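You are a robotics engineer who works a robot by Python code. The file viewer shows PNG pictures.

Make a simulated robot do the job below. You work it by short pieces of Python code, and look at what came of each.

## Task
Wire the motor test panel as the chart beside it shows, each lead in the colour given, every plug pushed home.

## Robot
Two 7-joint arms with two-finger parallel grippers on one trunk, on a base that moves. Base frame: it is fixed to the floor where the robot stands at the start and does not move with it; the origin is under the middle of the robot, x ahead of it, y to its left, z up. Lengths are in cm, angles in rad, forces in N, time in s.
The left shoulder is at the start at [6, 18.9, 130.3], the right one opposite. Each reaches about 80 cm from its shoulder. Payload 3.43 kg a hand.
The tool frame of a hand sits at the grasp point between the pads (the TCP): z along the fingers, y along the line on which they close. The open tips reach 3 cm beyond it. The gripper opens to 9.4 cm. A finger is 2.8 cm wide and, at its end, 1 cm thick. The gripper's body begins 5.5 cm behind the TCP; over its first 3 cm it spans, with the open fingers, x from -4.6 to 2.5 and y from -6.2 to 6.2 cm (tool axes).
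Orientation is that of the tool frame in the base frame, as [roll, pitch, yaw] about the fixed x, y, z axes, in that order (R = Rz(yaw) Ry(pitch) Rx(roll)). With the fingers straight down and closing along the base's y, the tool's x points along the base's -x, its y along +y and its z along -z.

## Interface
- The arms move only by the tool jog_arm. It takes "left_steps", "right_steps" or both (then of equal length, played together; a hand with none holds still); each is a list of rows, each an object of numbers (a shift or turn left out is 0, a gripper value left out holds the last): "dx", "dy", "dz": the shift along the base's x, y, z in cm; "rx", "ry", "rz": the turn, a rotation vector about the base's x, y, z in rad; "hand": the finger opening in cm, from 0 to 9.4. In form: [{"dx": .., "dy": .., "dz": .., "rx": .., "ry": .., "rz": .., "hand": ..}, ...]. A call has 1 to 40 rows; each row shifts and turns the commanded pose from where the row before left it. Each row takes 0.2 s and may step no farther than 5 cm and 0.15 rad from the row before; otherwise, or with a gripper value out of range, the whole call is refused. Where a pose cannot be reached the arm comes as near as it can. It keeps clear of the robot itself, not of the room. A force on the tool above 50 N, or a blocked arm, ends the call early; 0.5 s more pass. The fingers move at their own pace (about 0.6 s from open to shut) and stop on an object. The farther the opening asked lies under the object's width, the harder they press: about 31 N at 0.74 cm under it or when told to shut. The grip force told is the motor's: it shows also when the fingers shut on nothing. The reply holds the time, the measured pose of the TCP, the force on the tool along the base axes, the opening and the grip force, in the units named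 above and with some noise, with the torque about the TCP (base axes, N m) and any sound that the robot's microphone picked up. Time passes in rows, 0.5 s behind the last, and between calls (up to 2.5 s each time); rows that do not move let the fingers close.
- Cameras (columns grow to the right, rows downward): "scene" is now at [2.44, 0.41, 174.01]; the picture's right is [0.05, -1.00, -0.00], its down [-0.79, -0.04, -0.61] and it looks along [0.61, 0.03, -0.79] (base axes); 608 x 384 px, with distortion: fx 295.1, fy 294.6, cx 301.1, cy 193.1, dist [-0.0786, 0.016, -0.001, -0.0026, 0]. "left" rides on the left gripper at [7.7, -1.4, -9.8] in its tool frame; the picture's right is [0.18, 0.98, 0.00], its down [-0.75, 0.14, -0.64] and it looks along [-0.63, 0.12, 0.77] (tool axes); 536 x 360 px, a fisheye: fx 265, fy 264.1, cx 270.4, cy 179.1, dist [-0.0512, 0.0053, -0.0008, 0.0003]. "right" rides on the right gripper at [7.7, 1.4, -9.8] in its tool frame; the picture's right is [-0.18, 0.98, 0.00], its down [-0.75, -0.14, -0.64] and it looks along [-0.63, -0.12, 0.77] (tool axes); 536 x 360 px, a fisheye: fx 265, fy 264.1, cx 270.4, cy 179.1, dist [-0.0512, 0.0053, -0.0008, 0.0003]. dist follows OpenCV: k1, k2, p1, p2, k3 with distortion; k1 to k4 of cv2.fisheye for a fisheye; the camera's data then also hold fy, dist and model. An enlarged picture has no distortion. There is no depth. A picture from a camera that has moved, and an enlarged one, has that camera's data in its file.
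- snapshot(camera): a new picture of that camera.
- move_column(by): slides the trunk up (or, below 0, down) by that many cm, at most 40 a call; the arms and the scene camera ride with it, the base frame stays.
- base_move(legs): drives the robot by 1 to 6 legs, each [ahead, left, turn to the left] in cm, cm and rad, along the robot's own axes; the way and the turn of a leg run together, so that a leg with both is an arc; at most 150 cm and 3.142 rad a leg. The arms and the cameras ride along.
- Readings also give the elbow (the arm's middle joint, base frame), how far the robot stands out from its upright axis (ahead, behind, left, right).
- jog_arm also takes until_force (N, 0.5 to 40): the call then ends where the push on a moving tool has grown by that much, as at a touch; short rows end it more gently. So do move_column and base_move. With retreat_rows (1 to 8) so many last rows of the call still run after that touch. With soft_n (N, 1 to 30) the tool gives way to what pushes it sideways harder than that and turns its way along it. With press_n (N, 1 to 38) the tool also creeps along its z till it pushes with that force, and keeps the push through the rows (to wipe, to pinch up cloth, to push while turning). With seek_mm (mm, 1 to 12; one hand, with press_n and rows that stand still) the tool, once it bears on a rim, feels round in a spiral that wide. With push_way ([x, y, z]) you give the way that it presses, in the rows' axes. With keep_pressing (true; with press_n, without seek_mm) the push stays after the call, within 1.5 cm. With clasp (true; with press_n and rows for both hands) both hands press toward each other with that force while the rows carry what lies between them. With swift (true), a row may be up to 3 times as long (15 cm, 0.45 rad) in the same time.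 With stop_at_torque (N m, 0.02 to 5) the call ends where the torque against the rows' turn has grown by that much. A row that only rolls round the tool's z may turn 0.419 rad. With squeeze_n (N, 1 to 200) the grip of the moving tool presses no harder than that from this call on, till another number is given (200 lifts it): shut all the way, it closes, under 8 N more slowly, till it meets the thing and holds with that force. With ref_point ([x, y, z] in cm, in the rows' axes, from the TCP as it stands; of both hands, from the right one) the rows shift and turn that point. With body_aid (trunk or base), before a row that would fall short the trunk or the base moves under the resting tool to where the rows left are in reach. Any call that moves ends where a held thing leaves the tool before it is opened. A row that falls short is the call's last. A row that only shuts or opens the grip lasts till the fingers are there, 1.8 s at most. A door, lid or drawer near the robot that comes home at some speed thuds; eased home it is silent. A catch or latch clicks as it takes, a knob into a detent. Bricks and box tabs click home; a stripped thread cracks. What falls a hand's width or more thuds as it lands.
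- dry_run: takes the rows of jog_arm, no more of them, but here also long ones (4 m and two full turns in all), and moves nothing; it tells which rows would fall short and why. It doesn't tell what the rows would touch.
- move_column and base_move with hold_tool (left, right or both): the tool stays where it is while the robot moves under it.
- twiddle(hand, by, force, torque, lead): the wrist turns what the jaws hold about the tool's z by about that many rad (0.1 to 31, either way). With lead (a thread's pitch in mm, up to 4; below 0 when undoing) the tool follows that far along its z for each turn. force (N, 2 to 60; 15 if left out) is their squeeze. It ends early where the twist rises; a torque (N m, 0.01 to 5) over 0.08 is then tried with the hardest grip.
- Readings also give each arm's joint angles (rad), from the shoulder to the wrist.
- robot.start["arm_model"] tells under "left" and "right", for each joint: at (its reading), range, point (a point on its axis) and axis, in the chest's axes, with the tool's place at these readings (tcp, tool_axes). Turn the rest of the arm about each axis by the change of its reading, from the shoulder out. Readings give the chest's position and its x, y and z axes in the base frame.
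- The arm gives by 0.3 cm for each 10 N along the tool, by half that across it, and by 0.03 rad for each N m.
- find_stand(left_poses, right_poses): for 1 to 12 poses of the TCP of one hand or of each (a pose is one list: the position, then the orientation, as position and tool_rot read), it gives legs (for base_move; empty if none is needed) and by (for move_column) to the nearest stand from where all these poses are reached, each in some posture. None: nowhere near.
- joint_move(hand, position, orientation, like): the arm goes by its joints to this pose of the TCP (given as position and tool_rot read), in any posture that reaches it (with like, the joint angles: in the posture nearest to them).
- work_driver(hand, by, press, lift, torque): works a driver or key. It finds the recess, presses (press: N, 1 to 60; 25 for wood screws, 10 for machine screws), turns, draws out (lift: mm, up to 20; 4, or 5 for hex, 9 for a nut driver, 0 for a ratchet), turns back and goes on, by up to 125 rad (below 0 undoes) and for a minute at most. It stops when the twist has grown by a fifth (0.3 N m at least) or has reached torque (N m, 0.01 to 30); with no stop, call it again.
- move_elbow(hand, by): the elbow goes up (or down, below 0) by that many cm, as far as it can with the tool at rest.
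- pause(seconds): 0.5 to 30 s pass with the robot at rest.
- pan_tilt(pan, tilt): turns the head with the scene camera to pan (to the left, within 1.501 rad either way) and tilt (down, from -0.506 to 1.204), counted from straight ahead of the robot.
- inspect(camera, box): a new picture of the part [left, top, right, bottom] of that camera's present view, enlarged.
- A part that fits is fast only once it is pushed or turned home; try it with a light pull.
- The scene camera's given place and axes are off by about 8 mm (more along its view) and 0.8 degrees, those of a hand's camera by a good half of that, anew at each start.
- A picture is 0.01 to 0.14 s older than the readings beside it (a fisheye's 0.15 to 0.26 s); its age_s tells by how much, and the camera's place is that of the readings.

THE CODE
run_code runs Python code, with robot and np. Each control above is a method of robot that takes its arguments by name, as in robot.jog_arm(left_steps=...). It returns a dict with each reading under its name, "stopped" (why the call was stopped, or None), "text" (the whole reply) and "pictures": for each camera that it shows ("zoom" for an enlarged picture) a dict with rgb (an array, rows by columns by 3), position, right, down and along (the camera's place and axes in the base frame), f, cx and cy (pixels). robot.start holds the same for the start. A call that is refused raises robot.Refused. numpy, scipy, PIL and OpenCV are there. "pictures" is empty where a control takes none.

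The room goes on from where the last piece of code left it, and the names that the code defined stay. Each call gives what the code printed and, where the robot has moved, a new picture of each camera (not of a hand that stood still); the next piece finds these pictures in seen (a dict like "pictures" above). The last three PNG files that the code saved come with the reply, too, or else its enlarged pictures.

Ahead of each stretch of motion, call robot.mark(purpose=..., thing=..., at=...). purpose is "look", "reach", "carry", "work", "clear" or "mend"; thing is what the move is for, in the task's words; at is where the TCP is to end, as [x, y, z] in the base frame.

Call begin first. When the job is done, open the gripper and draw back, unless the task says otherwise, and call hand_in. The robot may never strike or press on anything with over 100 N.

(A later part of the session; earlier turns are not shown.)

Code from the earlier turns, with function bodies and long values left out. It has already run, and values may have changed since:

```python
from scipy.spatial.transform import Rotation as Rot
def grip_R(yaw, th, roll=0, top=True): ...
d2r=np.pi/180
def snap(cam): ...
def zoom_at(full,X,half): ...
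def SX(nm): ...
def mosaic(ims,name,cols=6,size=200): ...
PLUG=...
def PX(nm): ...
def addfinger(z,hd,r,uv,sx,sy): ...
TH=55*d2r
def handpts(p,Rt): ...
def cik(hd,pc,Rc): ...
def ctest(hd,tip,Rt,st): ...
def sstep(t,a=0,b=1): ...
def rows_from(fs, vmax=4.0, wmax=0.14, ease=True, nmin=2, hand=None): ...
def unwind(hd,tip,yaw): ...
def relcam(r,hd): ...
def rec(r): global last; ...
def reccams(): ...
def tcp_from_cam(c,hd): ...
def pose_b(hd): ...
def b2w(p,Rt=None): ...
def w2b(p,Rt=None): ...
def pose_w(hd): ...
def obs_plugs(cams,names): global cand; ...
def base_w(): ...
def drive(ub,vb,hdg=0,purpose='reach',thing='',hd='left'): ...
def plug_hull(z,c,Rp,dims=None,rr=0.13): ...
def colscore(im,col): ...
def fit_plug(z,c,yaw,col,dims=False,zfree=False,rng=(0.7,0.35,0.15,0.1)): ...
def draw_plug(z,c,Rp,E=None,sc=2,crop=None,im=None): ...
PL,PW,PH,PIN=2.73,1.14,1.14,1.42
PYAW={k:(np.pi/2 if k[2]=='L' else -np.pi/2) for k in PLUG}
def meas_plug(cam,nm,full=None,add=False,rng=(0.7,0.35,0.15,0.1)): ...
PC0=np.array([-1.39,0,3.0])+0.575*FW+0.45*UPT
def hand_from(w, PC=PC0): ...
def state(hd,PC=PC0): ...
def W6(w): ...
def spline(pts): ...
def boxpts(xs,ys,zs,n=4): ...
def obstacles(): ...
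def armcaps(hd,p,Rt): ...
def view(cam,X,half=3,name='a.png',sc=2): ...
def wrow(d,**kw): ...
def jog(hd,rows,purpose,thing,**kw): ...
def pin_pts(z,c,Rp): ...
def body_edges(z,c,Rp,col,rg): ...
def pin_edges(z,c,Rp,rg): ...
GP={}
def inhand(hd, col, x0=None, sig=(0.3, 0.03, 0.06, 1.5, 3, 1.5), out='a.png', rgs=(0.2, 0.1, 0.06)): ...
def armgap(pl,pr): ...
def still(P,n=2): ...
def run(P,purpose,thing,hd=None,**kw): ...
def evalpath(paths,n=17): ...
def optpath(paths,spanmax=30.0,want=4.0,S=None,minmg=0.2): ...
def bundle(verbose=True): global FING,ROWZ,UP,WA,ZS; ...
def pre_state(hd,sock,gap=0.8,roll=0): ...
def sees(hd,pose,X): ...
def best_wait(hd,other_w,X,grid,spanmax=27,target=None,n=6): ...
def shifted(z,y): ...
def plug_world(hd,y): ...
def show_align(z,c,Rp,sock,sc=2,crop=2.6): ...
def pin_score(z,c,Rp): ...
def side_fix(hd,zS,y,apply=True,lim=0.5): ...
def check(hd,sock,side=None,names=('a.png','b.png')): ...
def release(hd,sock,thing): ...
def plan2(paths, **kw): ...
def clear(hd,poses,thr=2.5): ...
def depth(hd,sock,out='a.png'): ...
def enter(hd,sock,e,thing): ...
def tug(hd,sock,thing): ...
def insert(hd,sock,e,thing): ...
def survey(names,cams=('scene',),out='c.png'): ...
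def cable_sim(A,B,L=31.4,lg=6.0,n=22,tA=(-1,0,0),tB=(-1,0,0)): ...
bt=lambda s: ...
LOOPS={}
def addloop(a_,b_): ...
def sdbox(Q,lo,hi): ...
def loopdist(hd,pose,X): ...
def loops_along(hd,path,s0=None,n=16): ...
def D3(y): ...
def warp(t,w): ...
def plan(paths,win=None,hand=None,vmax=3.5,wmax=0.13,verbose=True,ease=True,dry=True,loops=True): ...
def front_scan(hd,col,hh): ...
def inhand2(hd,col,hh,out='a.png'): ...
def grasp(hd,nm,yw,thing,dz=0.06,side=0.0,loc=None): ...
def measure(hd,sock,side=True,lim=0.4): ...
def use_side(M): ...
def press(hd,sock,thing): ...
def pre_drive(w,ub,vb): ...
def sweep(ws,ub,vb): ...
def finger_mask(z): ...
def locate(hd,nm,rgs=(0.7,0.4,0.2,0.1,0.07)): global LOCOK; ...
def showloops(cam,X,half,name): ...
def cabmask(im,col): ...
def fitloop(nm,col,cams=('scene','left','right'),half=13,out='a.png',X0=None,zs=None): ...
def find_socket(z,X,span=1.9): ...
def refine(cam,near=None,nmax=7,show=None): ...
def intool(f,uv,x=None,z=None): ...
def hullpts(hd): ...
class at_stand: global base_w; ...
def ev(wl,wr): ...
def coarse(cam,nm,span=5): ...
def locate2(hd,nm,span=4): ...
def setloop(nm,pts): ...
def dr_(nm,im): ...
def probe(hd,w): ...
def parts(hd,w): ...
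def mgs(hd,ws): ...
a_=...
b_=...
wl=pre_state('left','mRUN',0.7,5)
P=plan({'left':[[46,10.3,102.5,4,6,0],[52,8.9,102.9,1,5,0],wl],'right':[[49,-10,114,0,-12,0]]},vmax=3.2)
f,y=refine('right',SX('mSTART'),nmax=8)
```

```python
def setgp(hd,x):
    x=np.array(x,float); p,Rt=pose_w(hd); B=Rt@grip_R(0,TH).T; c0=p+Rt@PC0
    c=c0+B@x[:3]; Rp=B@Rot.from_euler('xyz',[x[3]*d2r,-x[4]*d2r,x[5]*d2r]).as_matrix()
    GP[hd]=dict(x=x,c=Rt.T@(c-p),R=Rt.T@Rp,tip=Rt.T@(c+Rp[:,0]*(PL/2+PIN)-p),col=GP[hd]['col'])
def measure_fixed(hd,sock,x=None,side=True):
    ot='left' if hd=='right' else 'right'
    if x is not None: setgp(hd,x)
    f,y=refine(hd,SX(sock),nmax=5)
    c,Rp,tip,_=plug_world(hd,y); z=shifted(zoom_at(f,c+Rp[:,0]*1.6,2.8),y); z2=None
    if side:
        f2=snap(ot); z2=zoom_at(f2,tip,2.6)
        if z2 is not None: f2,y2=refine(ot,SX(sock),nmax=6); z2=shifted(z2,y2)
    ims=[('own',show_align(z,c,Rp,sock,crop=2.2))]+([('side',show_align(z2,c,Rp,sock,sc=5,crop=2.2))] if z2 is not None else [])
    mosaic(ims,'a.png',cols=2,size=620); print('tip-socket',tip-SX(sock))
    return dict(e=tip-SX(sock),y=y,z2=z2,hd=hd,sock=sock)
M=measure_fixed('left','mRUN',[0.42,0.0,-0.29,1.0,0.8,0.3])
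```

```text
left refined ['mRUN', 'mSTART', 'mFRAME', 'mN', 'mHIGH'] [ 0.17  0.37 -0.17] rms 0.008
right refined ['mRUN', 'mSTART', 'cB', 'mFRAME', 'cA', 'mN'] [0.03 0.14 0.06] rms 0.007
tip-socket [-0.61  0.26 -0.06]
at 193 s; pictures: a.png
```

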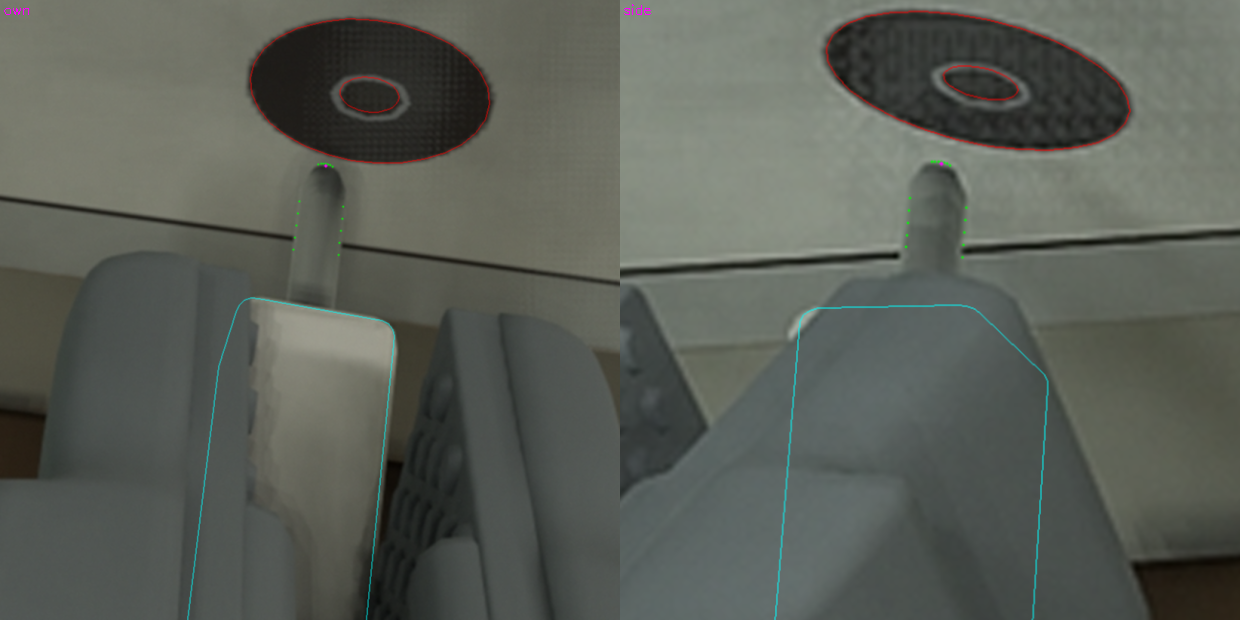

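```python
ok=insert('left','mRUN',M['e']-[0,0,0.02],'white plug in MOTOR RUN')
```

```text
left state [ 57.89   8.59 102.82   0.47   5.15  -0.1 ] F [-2.97  0.88  1.3 ] w 1.11 30.9 q [-0.39  0.29  0.85  1.42  0.89 -0.49  2.48]
left refined ['mRUN', 'mSTART', 'mFRAME', 'mN', 'mHIGH'] [-0.15  0.19 -0.12] rms 0.008
tip-socket [ 0.55 -0.01 -0.01]
left state [ 58.55   8.56 102.78   0.54   5.29  -0.32] F [-5.38  0.62  1.2 ] w 1.11 31.2 q [-0.39  0.32  0.82  1.39  0.92 -0.47  2.44]
STOPPED stopped in row 9 (left hand): the force on the tool changed by as much as was asked; the commanded pose now lies on the row's line, as far along as the tool got
['heard: snap', "stopped in row 9 (left hand): the force on the tool changed by as much as was asked; the commanded pose now lies on the row's line, as far along as the tool got"]
left state [ 58.53   8.6  102.67   0.19   4.84   0.5 ] F [3.05 1.81 0.74] w 1.11 30.5 q [-0.39  0.3   0.86  1.39  0.87 -0.48  2.49]
left refined ['mSTART', 'mFRAME', 'mN', 'mHIGH', 'mLOW'] [ 0.07  0.19 -0.01] rms 0.008
tip-socket [ 1.42 -0.03 -0.01]
HOME
at 199 s; pictures: scene, left, a.png
```

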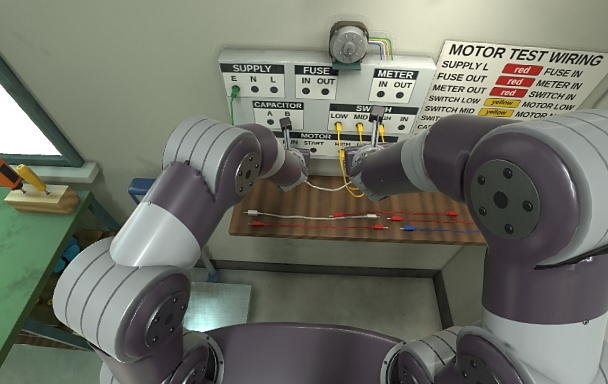

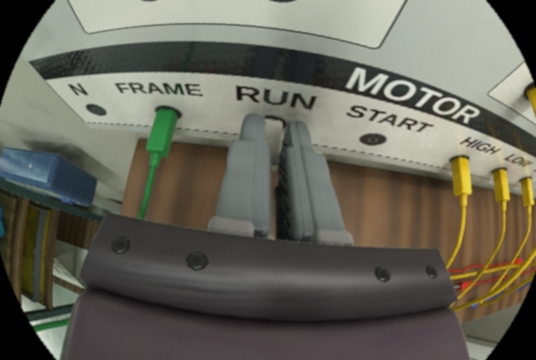

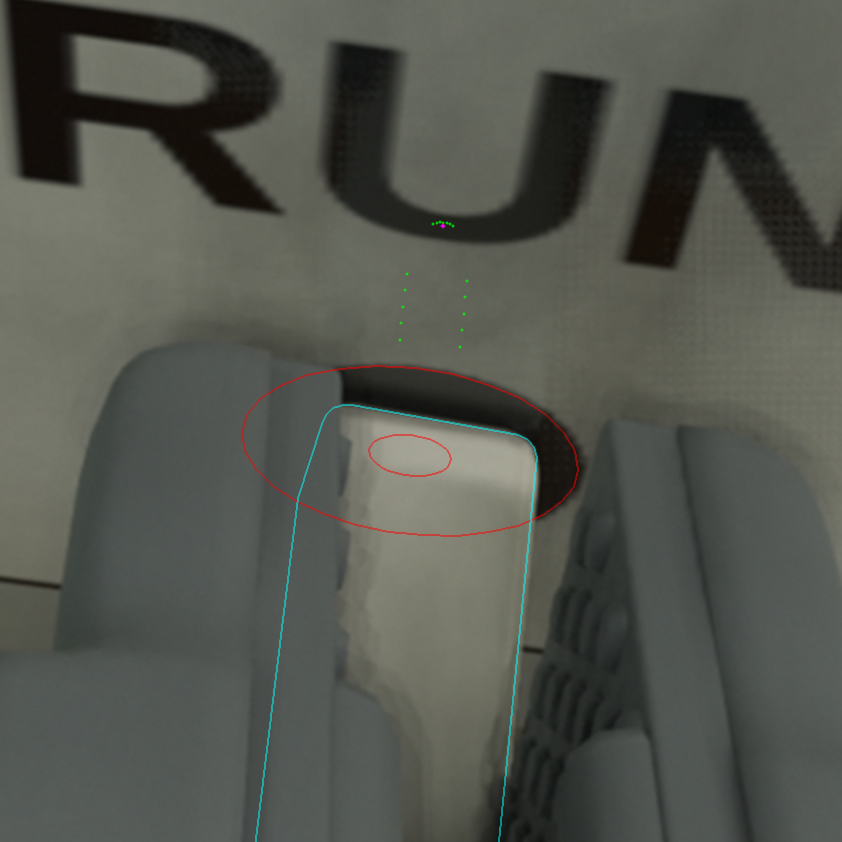

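```python
JUST={'left':'mRUN'}
s=state('left')
wr=pre_state('right','cB',0.7,-8)
o=best_wait('left',wr,SX('cB')-[1,0,0],([41,43],[24,27],[107,110,113],[0,-12],[20,10,0]),spanmax=None,target=W6([43,24,104,0,0,0]),n=4)
```

```text
5.9 (43, 27, 107, 0, 20) 5.4 0.24 False [473. -25.]
5.7 (43, 27, 107, -12, 20) 6.6 0.22 False [426. -50.]
5.4 (41, 27, 107, 0, 20) 5.6 0.18 False [464. -35.]
5.3 (41, 27, 107, -12, 20) 6.9 0.18 False [416. -57.]
at 199 s; pictures: none, as the robot has not moved
```

```python
o=best_wait('left',wr,SX('cB')-[1,0,0],([42,44,46],[27,29],[113,116,119],[0,10,-10],[20,10,0]),spanmax=None,target=W6([43,24,104,0,0,0]),n=6)
for x in o[:6]: probe('left',x[1])
```

```text
8.2 (46, 29, 113, 0, 20) 5.4 0.25 True [483.  41.]
8.1 (46, 29, 113, 10, 10) 4.9 0.25 True [492.  92.]
7.8 (44, 29, 113, 10, 10) 5.2 0.18 True [488.  78.]
7.7 (46, 27, 113, -10, 20) 5.8 0.18 True [438.  13.]
7.5 (44, 27, 113, 0, 20) 4.6 0.19 True [462.  23.]
7.4 (46, 29, 116, 10, 10) 4.5 0.24 True [477. 106.]
left [ 46  29 113   0  20] mg 0.25 {} {}
left [ 46  29 113  10  10] mg 0.25 {} {}
left [ 44  29 113  10  10] mg 0.18 {} {}
left [ 46  27 113 -10  20] mg 0.18 {} {}
left [ 44  27 113   0  20] mg 0.19 {} {}
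left [ 46  29 116  10  10] mg 0.24 {} {}
at 199 s; pictures: none, as the robot has not moved
```

```python
pl=[s+[-2.6,0,1.8,0,0,0],[50,9,107.5,2,5,0],[42.5,12,107,8,8,0],[41.5,21,105,18,8,0],[43,26.5,101,30,5,0]]
pr=[[49.5,-4,114.5,0,-12,0],[51.5,7,114.3,0,-10,0],[54.6,9.3,112.9,-1,-8,0],wr]
P=plan({'left':pl,'right':pr},win={'left':(0,0.75),'right':(0.35,1)},vmax=3.8)
```

```text
clear {'left': {'fing/panel': 0.8}, 'right': {}} gap 4.0 (t 0.80) margins 0.23 0.36 span 26.0 rows 12 every row is in reach
at 199 s; pictures: scene
```

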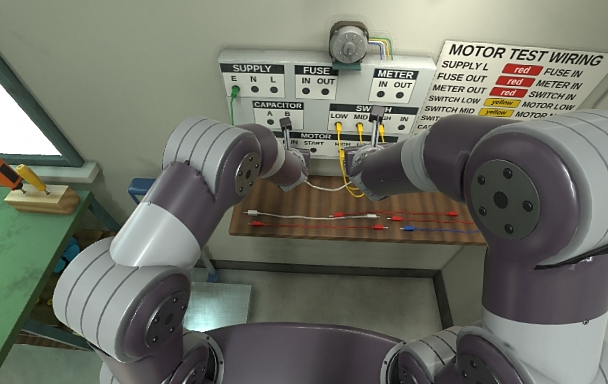

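```python
release('left','mRUN','white plug in MOTOR RUN')
P=plan({'left':pl,'right':pr},win={'left':(0,0.75),'right':(0.35,1)},vmax=3.8,verbose=False)
r=run(still(P,2),'carry','white lead to CAPACITOR B',hd='right'); JUST={}
M=measure_fixed('right','cB',side=False)
```

```text
left state [ 58.44   8.56 102.63   0.23   4.91  -0.01] F [ 1.02  0.62 -0.23] w 2.17 0.0 q [-0.39  0.3   0.85  1.39  0.88 -0.48  2.48]
left state [ 42.99  26.51 101.15  29.93   5.15   0.09] F [ 0.02 -0.07 -0.03] w 2.17 0.0 q [-0.24 -0.04  1.01  1.93  0.98 -0.81  2.79]
right state [ 56.38   9.5  112.22  -0.89  -8.04   0.72] F [ 0.13  0.26 -0.11] w 1.09 31.1 q [-0.68  0.49  0.29  1.53  1.61 -0.64  1.88]
right refined ['cB', 'cA', 'mSTART', 'mFRAME', 'mN'] [0.03 0.12 0.03] rms 0.006
tip-socket [-0.93  0.33  0.1 ]
at 203 s; pictures: scene, right, left, a.png
```

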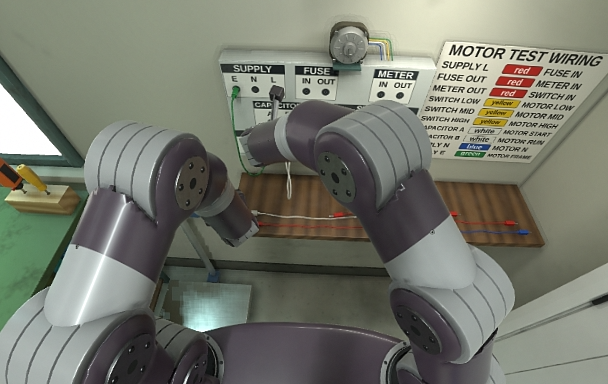

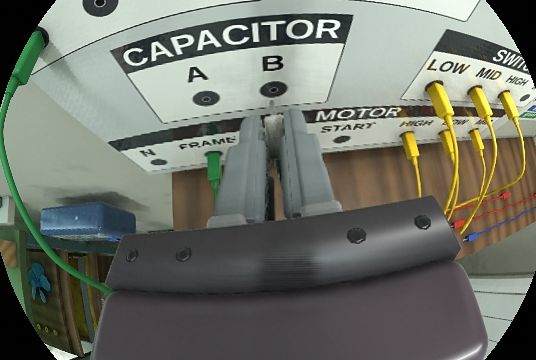

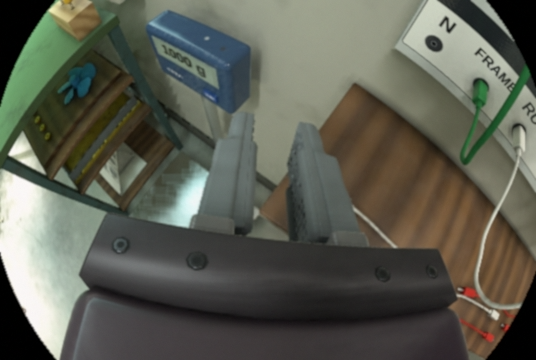

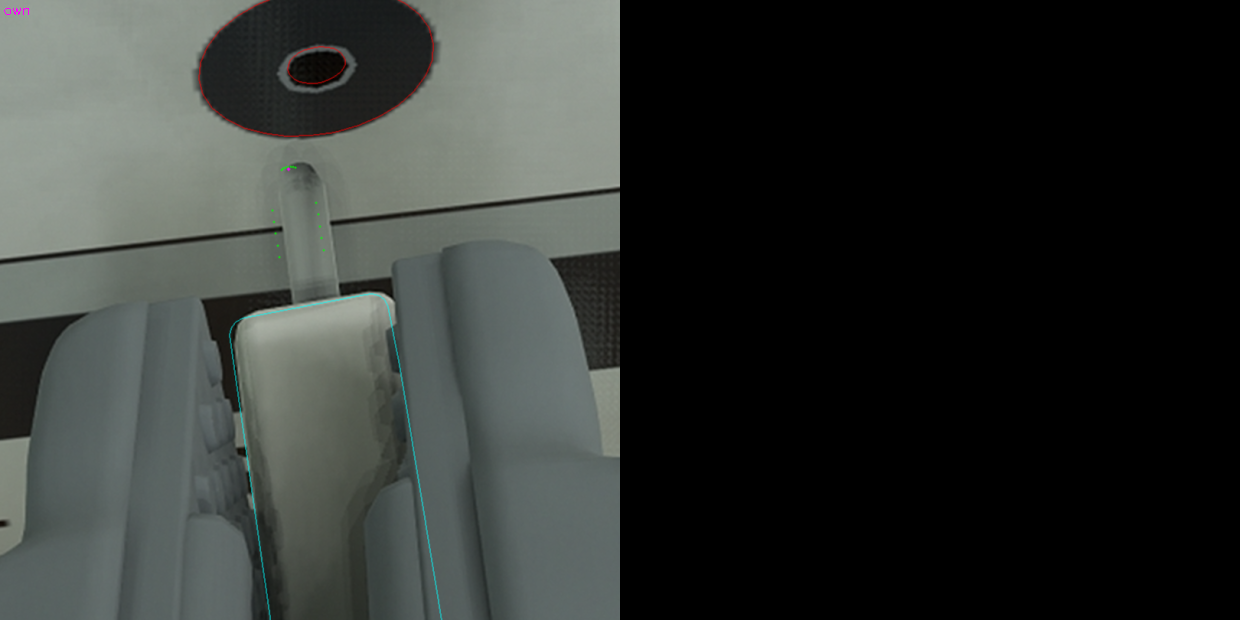

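```python
M=measure_fixed('right','cB',[0.27,0.01,-0.05,0.5,0.2,0.1],side=False)
```

```text
right refined ['cB', 'cA', 'mSTART', 'mFRAME', 'mN'] [0.03 0.12 0.03] rms 0.006
tip-socket [-0.93  0.25  0.15]
at 203 s; pictures: a.png
```

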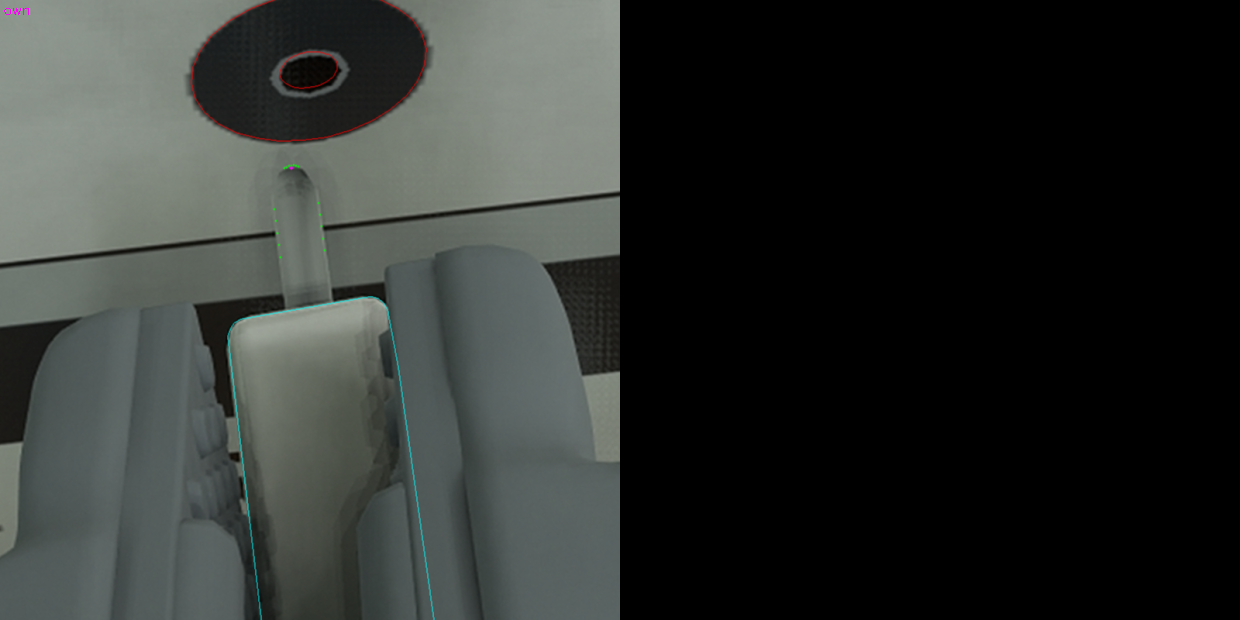

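```python
ok=insert('right','cB',M['e']-[0,0,0.02],'white plug in CAPACITOR B')
```

```text
right state [ 58.03   9.26 112.14  -0.58  -7.85   0.76] F [-3.36  4.49  1.  ] w 1.09 30.8 q [-0.65  0.53  0.28  1.49  1.61 -0.61  1.84]
right refined ['cB', 'cA', 'mSTART', 'pN', 'mFRAME'] [0.   0.08 0.07] rms 0.006
tip-socket [ 0.7  -0.01  0.11]
right state [ 58.62   9.23 112.14  -0.63  -8.11   0.07] F [-6.61  1.35  1.5 ] w 1.09 31.1 q [-0.64  0.56  0.25  1.46  1.66 -0.6   1.78]
STOPPED stopped in row 7 (right hand): the force on the tool changed by as much as was asked; the commanded pose now lies on the row's line, as far along as the tool got
['heard: snap', "stopped in row 7 (right hand): the force on the tool changed by as much as was asked; the commanded pose now lies on the row's line, as far along as the tool got"]
right state [ 58.65   9.2  112.05  -0.75  -7.84   0.82] F [3.49 4.02 1.05] w 1.09 31.2 q [-0.64  0.54  0.27  1.47  1.62 -0.61  1.83]
right refined ['cB', 'cA', 'mSTART', 'pN', 'fOUT'] [0.01 0.13 0.15] rms 0.025
tip-socket [ 1.32 -0.02  0.1 ]
HOME
at 208 s; pictures: scene, right, a.png
```

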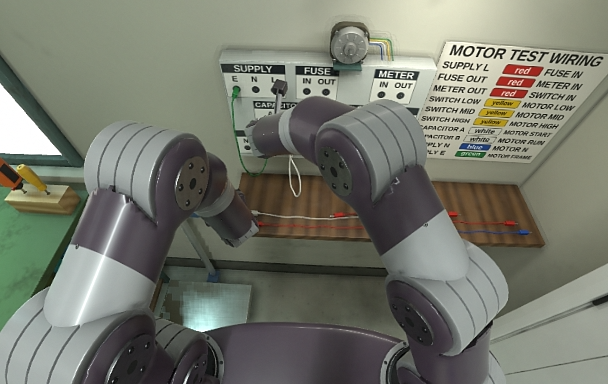

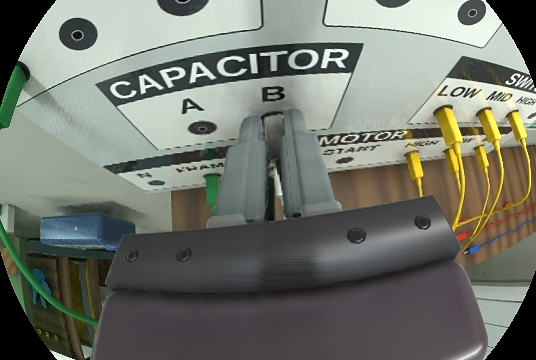

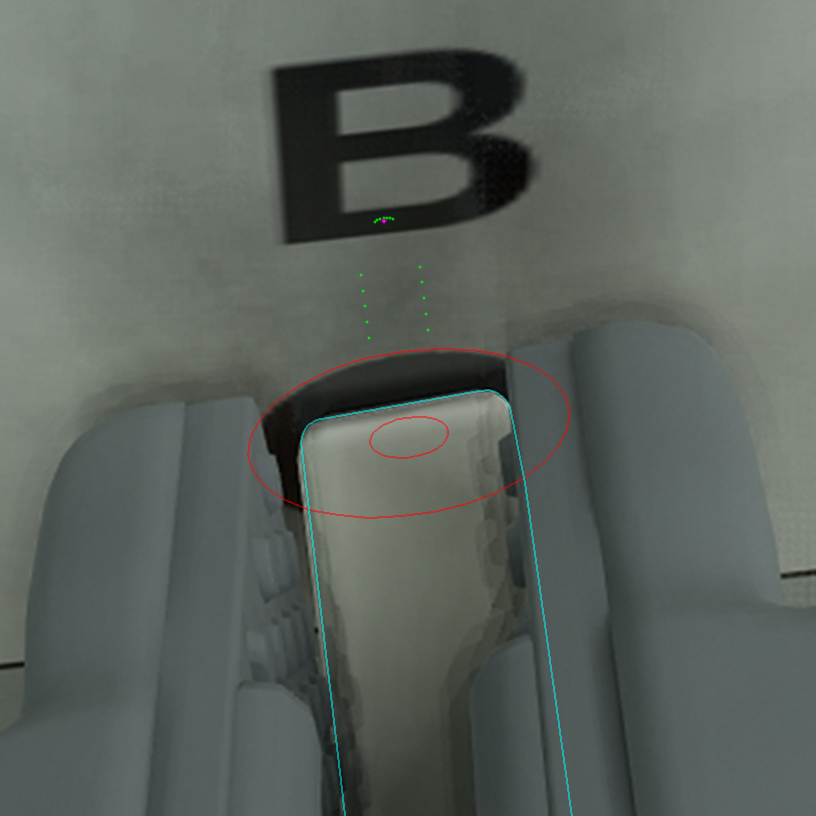

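```python
view('scene',np.array([48,2,86.5]),19,'a.png')
addloop('cB','mRUN')
print(LOOPS['cB-mRUN'][::7].round(1).tolist())
showloops('scene',np.array([51,10,104.]),12,'b.png')
survey(['w1L','w1R','r1L','r1R','r2L','b1L'])
```

```text
[[56.7, 9.3, 112.1], [53.6, 9.4, 111.5], [50.7, 9.5, 110.2], [48.0, 9.7, 108.5], [45.8, 9.8, 106.3], [44.6, 9.7, 103.4], [45.6, 9.4, 100.4], [48.4, 9.1, 99.2], [51.4, 8.9, 100.1], [54.1, 8.8, 101.7]]
scene w1L [48.57 19.84] [-0.07 -0.2 ] 88.0 0.005 
scene w1R [ 49.07 -16.41] [ 0.01 -0.15] -70.7 0.065 BAD
scene r1L [44.66 17.71] [0.04 0.08] 91.4 0.032 BAD
scene r1R [ 45.8  -18.68] [ 0.5 -0.5] -162.8 0.079 BAD
scene r2L [ 48.97 -24.13] [ 0.37 -0.28] 116.6 0.091 BAD
scene b1L [ 45.6  -27.54] [ 0.3  -0.33] 99.7 0.067 BAD
at 208 s; pictures: a.png, b.png, c.png
```

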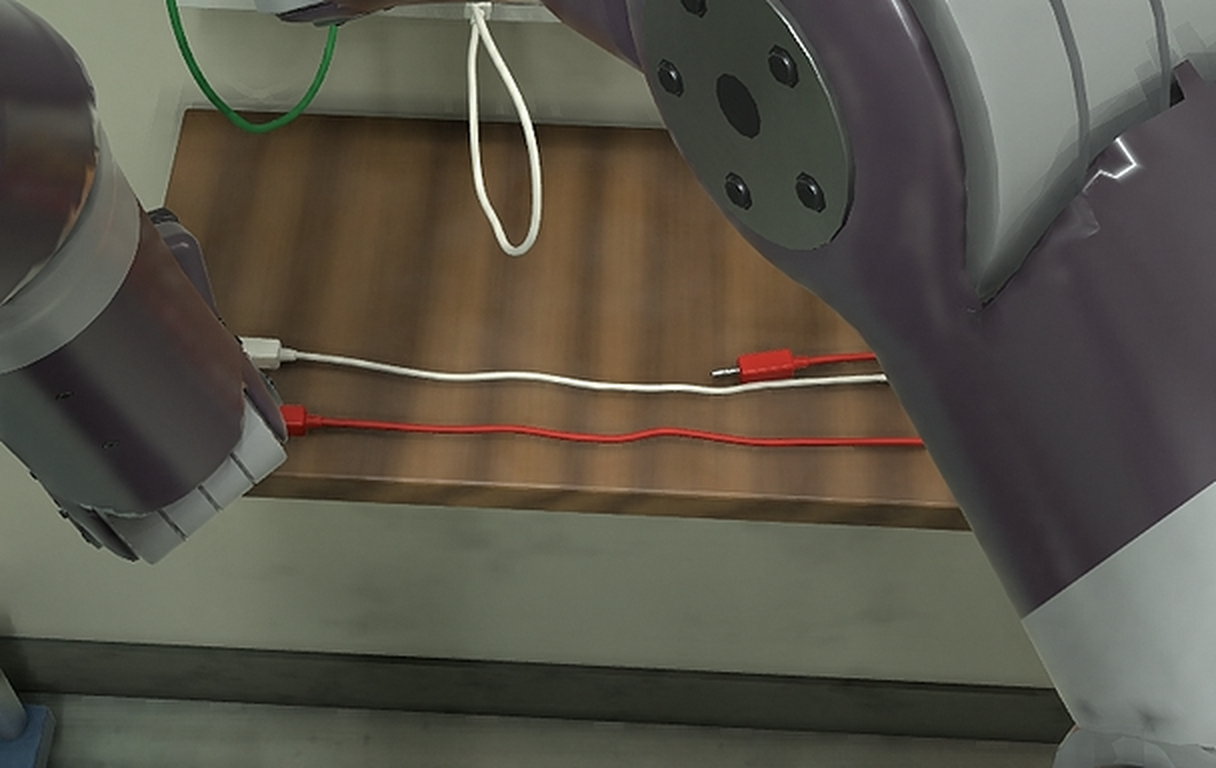

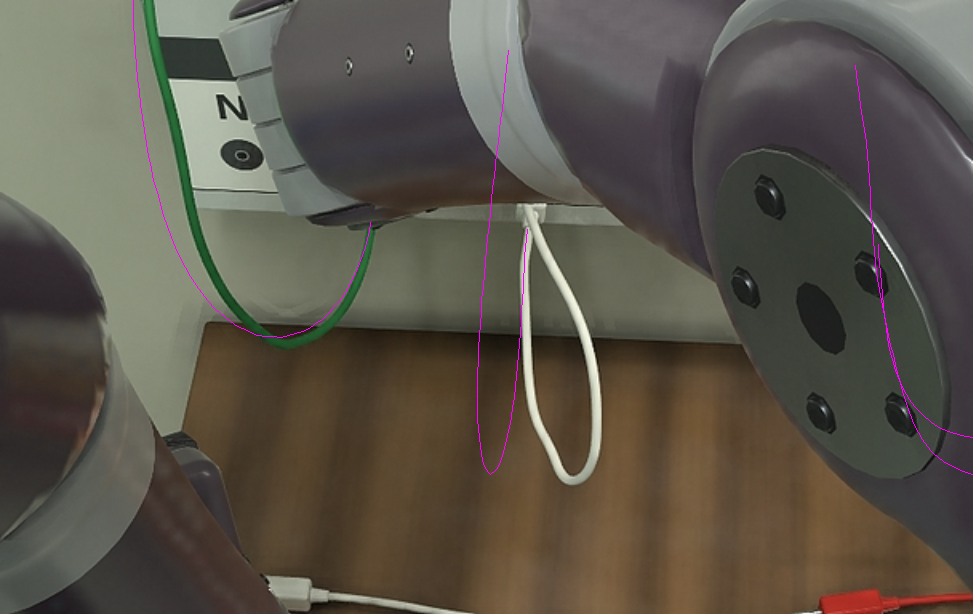

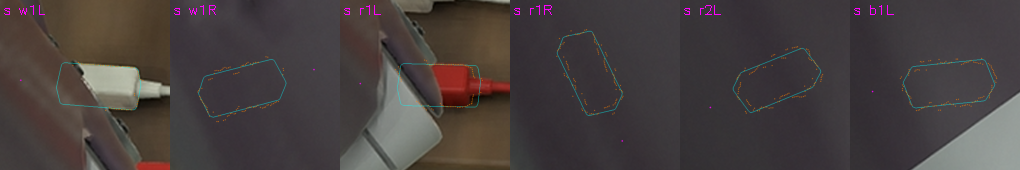

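```python
setloop('cB-mRUN',np.array([[56.7,9.33,112.1],[53.6,9.1,111.4],[50.8,8.2,110],[48.2,6.9,108.2],[46,6.2,105.9],[44.7,6.5,103.1],[45.6,7.4,100.5],[48.4,8.4,99.6],[51.4,8.8,100.3],[54.1,8.85,101.7],[56.7,8.84,102.45]]))
PLUG['w1L']=(48.6,19.95); PYAW['w1L']=90*d2r
JUST={'right':'cB'}
s=state('right'); c=PX('w1L'); dr=D3(PYAW['w1L'])
pr=[s+[-2.6,0,1.8,0,0,0],[50.5,8.5,117.5,0,-10,0],[46,-3,117,0,-12,0],[43.5,-17,112,-5,-10,0],[43.5,-21,106,-12,-8,0]]
pl=[[43.5,25.5,94,55,2,0],[47,21.3,89,72,0,0],[*(c-1.0*dr+[-0.3,0,1.9]),74]]
P=plan({'left':pl,'right':pr},win={'right':(0,0.85),'left':(0.4,1)},vmax=4)
```

```text
clear {'left': {}, 'right': {'fing/panel': 0.7}} gap 3.7 (t 0.23) margins 0.23 0.18 span 43.9 rows 13 every row is in reach
  loop left cB-mRUN . . . . . . . . . . . . w0.5 w-0.7 b-0.8 b-0.2
  loop right cB-mRUN f0.3 . . . . . . . . . . . . . . .
at 208 s; pictures: scene
```

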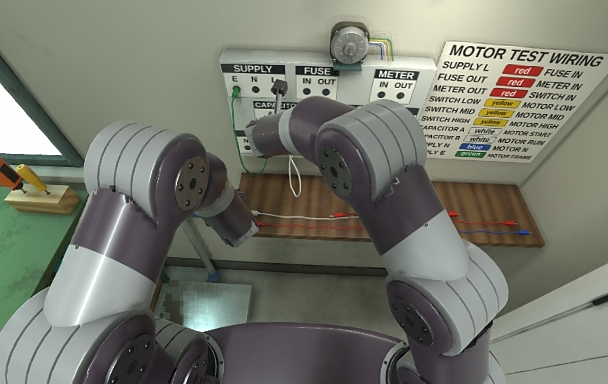

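```python
release('right','cB','white plug in CAPACITOR B')
P=plan({'left':pl,'right':pr},win={'right':(0,0.85),'left':(0.4,1)},vmax=4,verbose=False)
r=run(still(P,2),'reach','second white lead, left plug',hd='left'); JUST={}
loc=locate('left','w1L')
survey(['w1R','r1R','r2L','b1L'],cams=('right',))
showloops('scene',np.array([51,8,104.]),16,'a.png')
```

```text
right state [ 58.5    9.12 112.11  -0.6   -7.9    0.56] F [-0.18  0.32 -0.11] w 2.19 0.1 q [-0.64  0.54  0.27  1.47  1.62 -0.61  1.82]
left state [48.41 18.99 88.44 73.89  0.09  0.15] F [ 0.21 -0.03  0.  ] w 2.17 0.0 q [-0.49  0.94  0.63  1.07  2.05 -1.14  2.59]
right state [ 43.3  -21.53 105.82 -12.24  -8.35  -0.13] F [ 0.19 -0.01 -0.04] w 2.19 0.0 q [-0.02 -0.08  0.72  2.24  0.43 -0.72  2.83]
w1L [48.68 19.72 86.52] moved [ 0.08 -0.23] 88.8 0.004 79
right w1R [ 48.95 -15.98] [-0.11  0.29] -118.3 0.063 BAD
right r1R [ 45.06 -18.77] [-0.24 -0.6 ] -111.7 0.046 BAD
right r2L [ 48.62 -23.91] [ 0.02 -0.06] 89.9 0.016 BAD
right b1L [ 45.91 -26.9 ] [0.61 0.32] 85.5 0.062 BAD
at 214 s; pictures: scene, right, left, b.png, c.png, a.png
```

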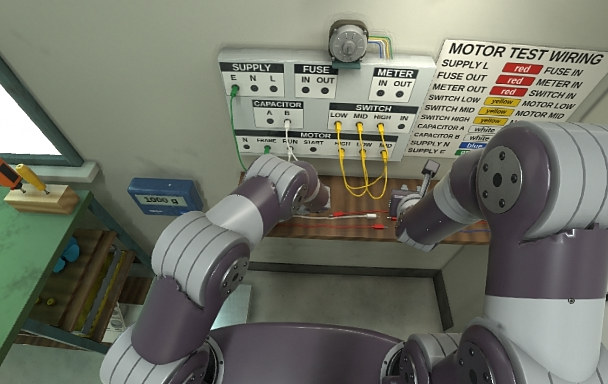

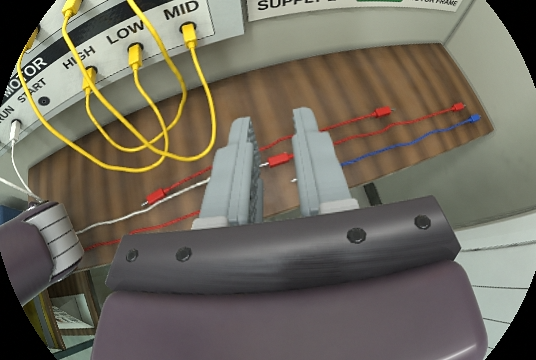

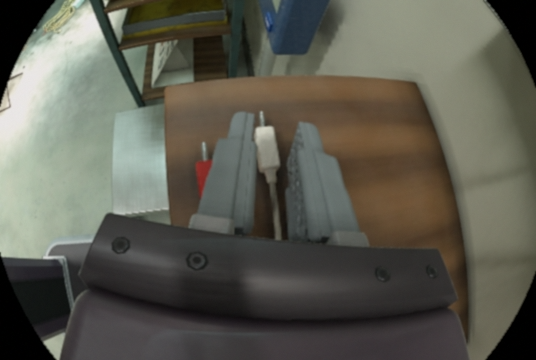

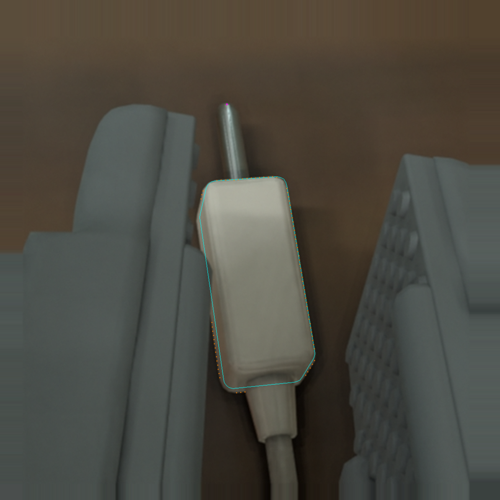

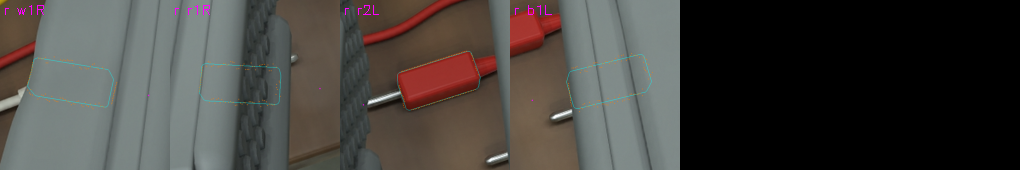

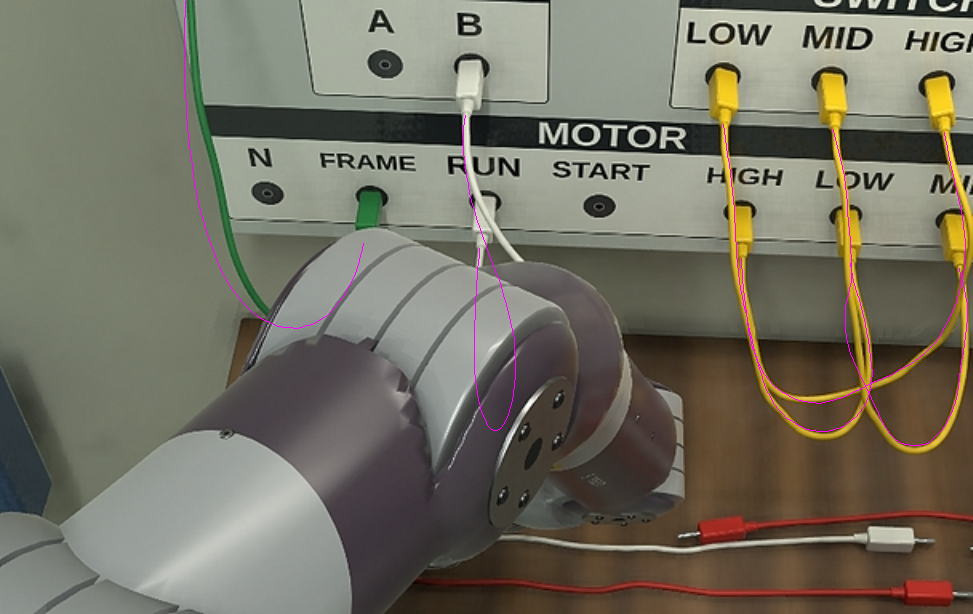

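```python
g=grasp('left','w1L',75,'second white lead, left plug',dz=0.0,loc=loc)
PLUG['r3L']=(49.2,-5.3); PYAW['r3L']=98*d2r
survey(['w1R','r3L','r1R'])
view('right',np.array([51,6,103.]),9,'b.png')
```

```text
clear {'left': {}} gap 13.1 (t 0.00) margins 0.54 0.18 span 43.6 rows 3 every row
  loop left cB-mRUN b-0.2 b-0.2 w-0.1 w-0.1 w-0.2 w-0.2 w-0.2 w-0.2 w-0.2 w-0.2 w-0.2 w-0.2 w-0.2 w-0.2 w-0.2 w-0.1
left state [48.58 19.63 86.44 74.94  0.05 -0.17] F [0.43 0.73 0.98] w 2.16 0.1 q [-0.47  1.    0.62  1.03  2.06 -1.13  2.6 ]
left state [48.61 19.76 86.47 75.02  0.12 -0.06] F [ 0.11 -0.01  2.65] w 1.06 30.9 q [-0.47  1.    0.62  1.02  2.05 -1.13  2.6 ]
left in hand [ 0.12 -0.03  0.07  0.47  0.53  0.34] tip off [ 0.12 -0.01  0.1 ]
scene w1R [ 49.01 -16.21] [-0.04  0.05] -86.8 0.004 
scene r3L [49.13 -6.1 ] [-0.07 -0.8 ] 101.6 0.01 
scene r1R [ 45.33 -18.2 ] [ 0.03 -0.02] -88.8 0.013 BAD
at 216 s; pictures: scene, left, a.png, c.png, b.png
```

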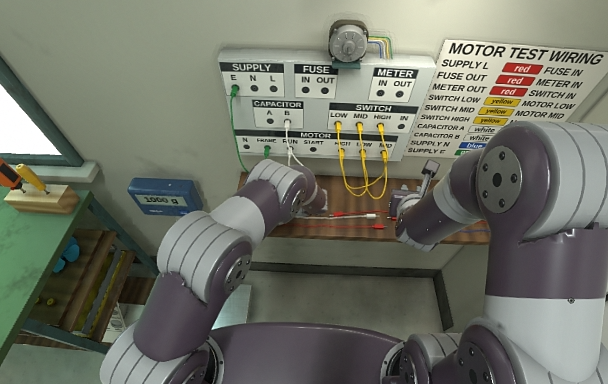

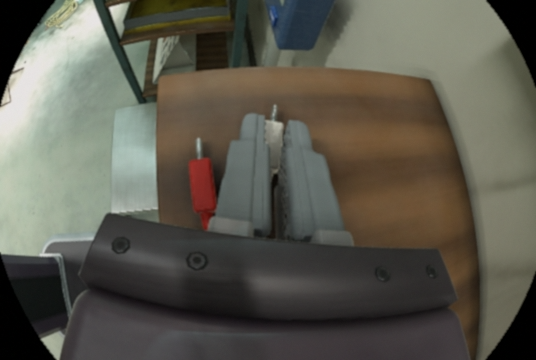

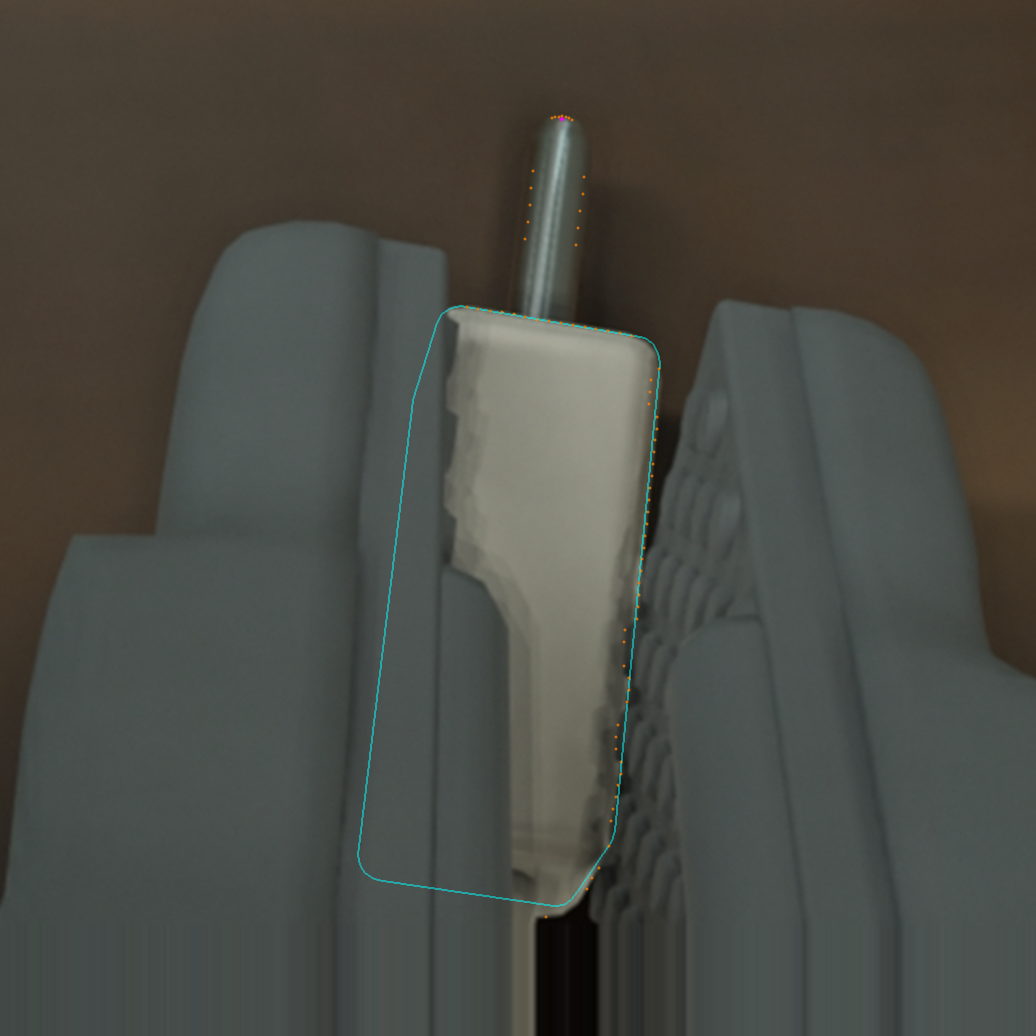

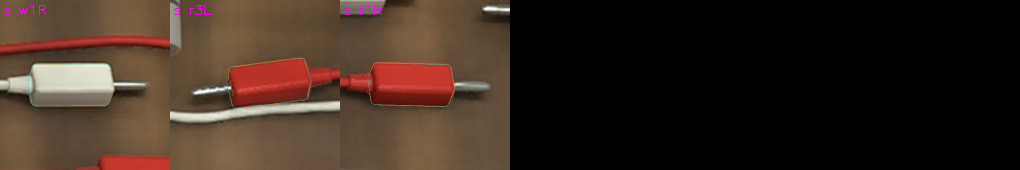

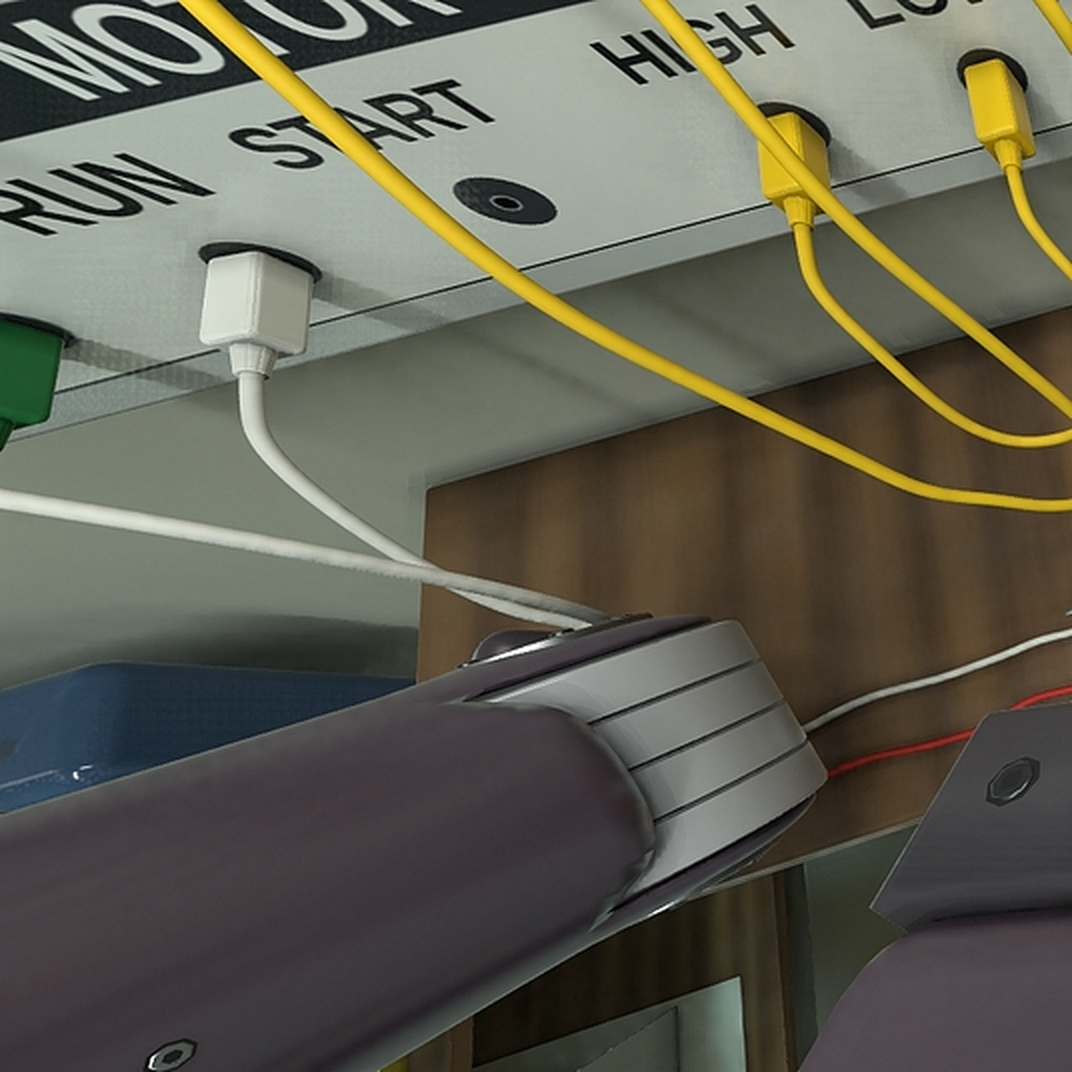

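```python
c=state('left')[:3]; cR=PX('w1R'); dr=D3(PYAW['w1R'])
pl=[[*(c+[-0.3,-0.5,2.5]),70],[46.5,17,91.3,48],[44.5,14.9,90.7,22]]
pr=[[43.5,-21,95,-38,-3,0],[46.5,-18.3,89.6,-64,0,0],[*(cR-0.3*dr+[0,0,2.0]),-73]]
P=plan({'left':pl,'right':pr},win={'left':(0,.7),'right':(.15,1)},vmax=3.5)
parts('right',pr[-1])
```

```text
clear {'left': {}, 'right': {}} gap 2.7 (t 0.90) margins 0.12 0.18 span 43.7 rows 12 every row is in reach
  loop left cB-mRUN w-0.2 w-0.3 b-0.2 b-0.5 b-0.6 b-0.4 b0.4 . . . . . . . . .
  loop right sHIGH-mHIGH . . . . . . . . . . . . . . b0.3 .
  loop right sLOW-mLOW . . . . . . . . . . . . b0.4 b-0.4 b0.2 .
[ 49.  -15.9  88.5 -73. ] tcp [ 48.3 -13.8  90.9] cam [ 45.9 -10.8 102.8] box [ 43.6 -12.7 101.9] [ 47.8  -8.3 106.4] wrist [ 43.5   2.3 102.8] elbow [ 26.5  -5.5 122.7]
at 216 s; pictures: scene
```

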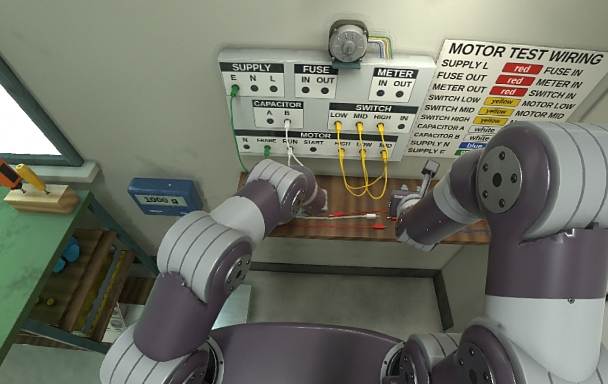

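```python
assert P['ok']
r=run(still(P,2),'reach','second white lead, right plug',hd='right')
loc=locate2('right','w1R')
view('scene',np.array([51,2,97.]),18,'a.png')
```

```text
left state [44.57 14.89 90.63 22.31  0.12 -0.13] F [-0.07 -0.09 -0.18] w 1.06 31.2 q [-0.55  0.28  1.22  1.51  1.01 -0.89  3.01]
right state [ 49.29 -15.35  88.45 -72.79   0.02  -0.01] F [-0.07 -0.26 -0.05] w 2.19 0.1 q [-0.43  1.01  0.41  1.3   1.97 -1.08  2.66]
coarse w1R [ 49.16 -16.31] -73 2.3
w1R [ 49.01 -16.13  86.52] moved [-0.16  0.18] -74.0 0.001 57
at 220 s; pictures: scene, right, left, b.png, a.png
```

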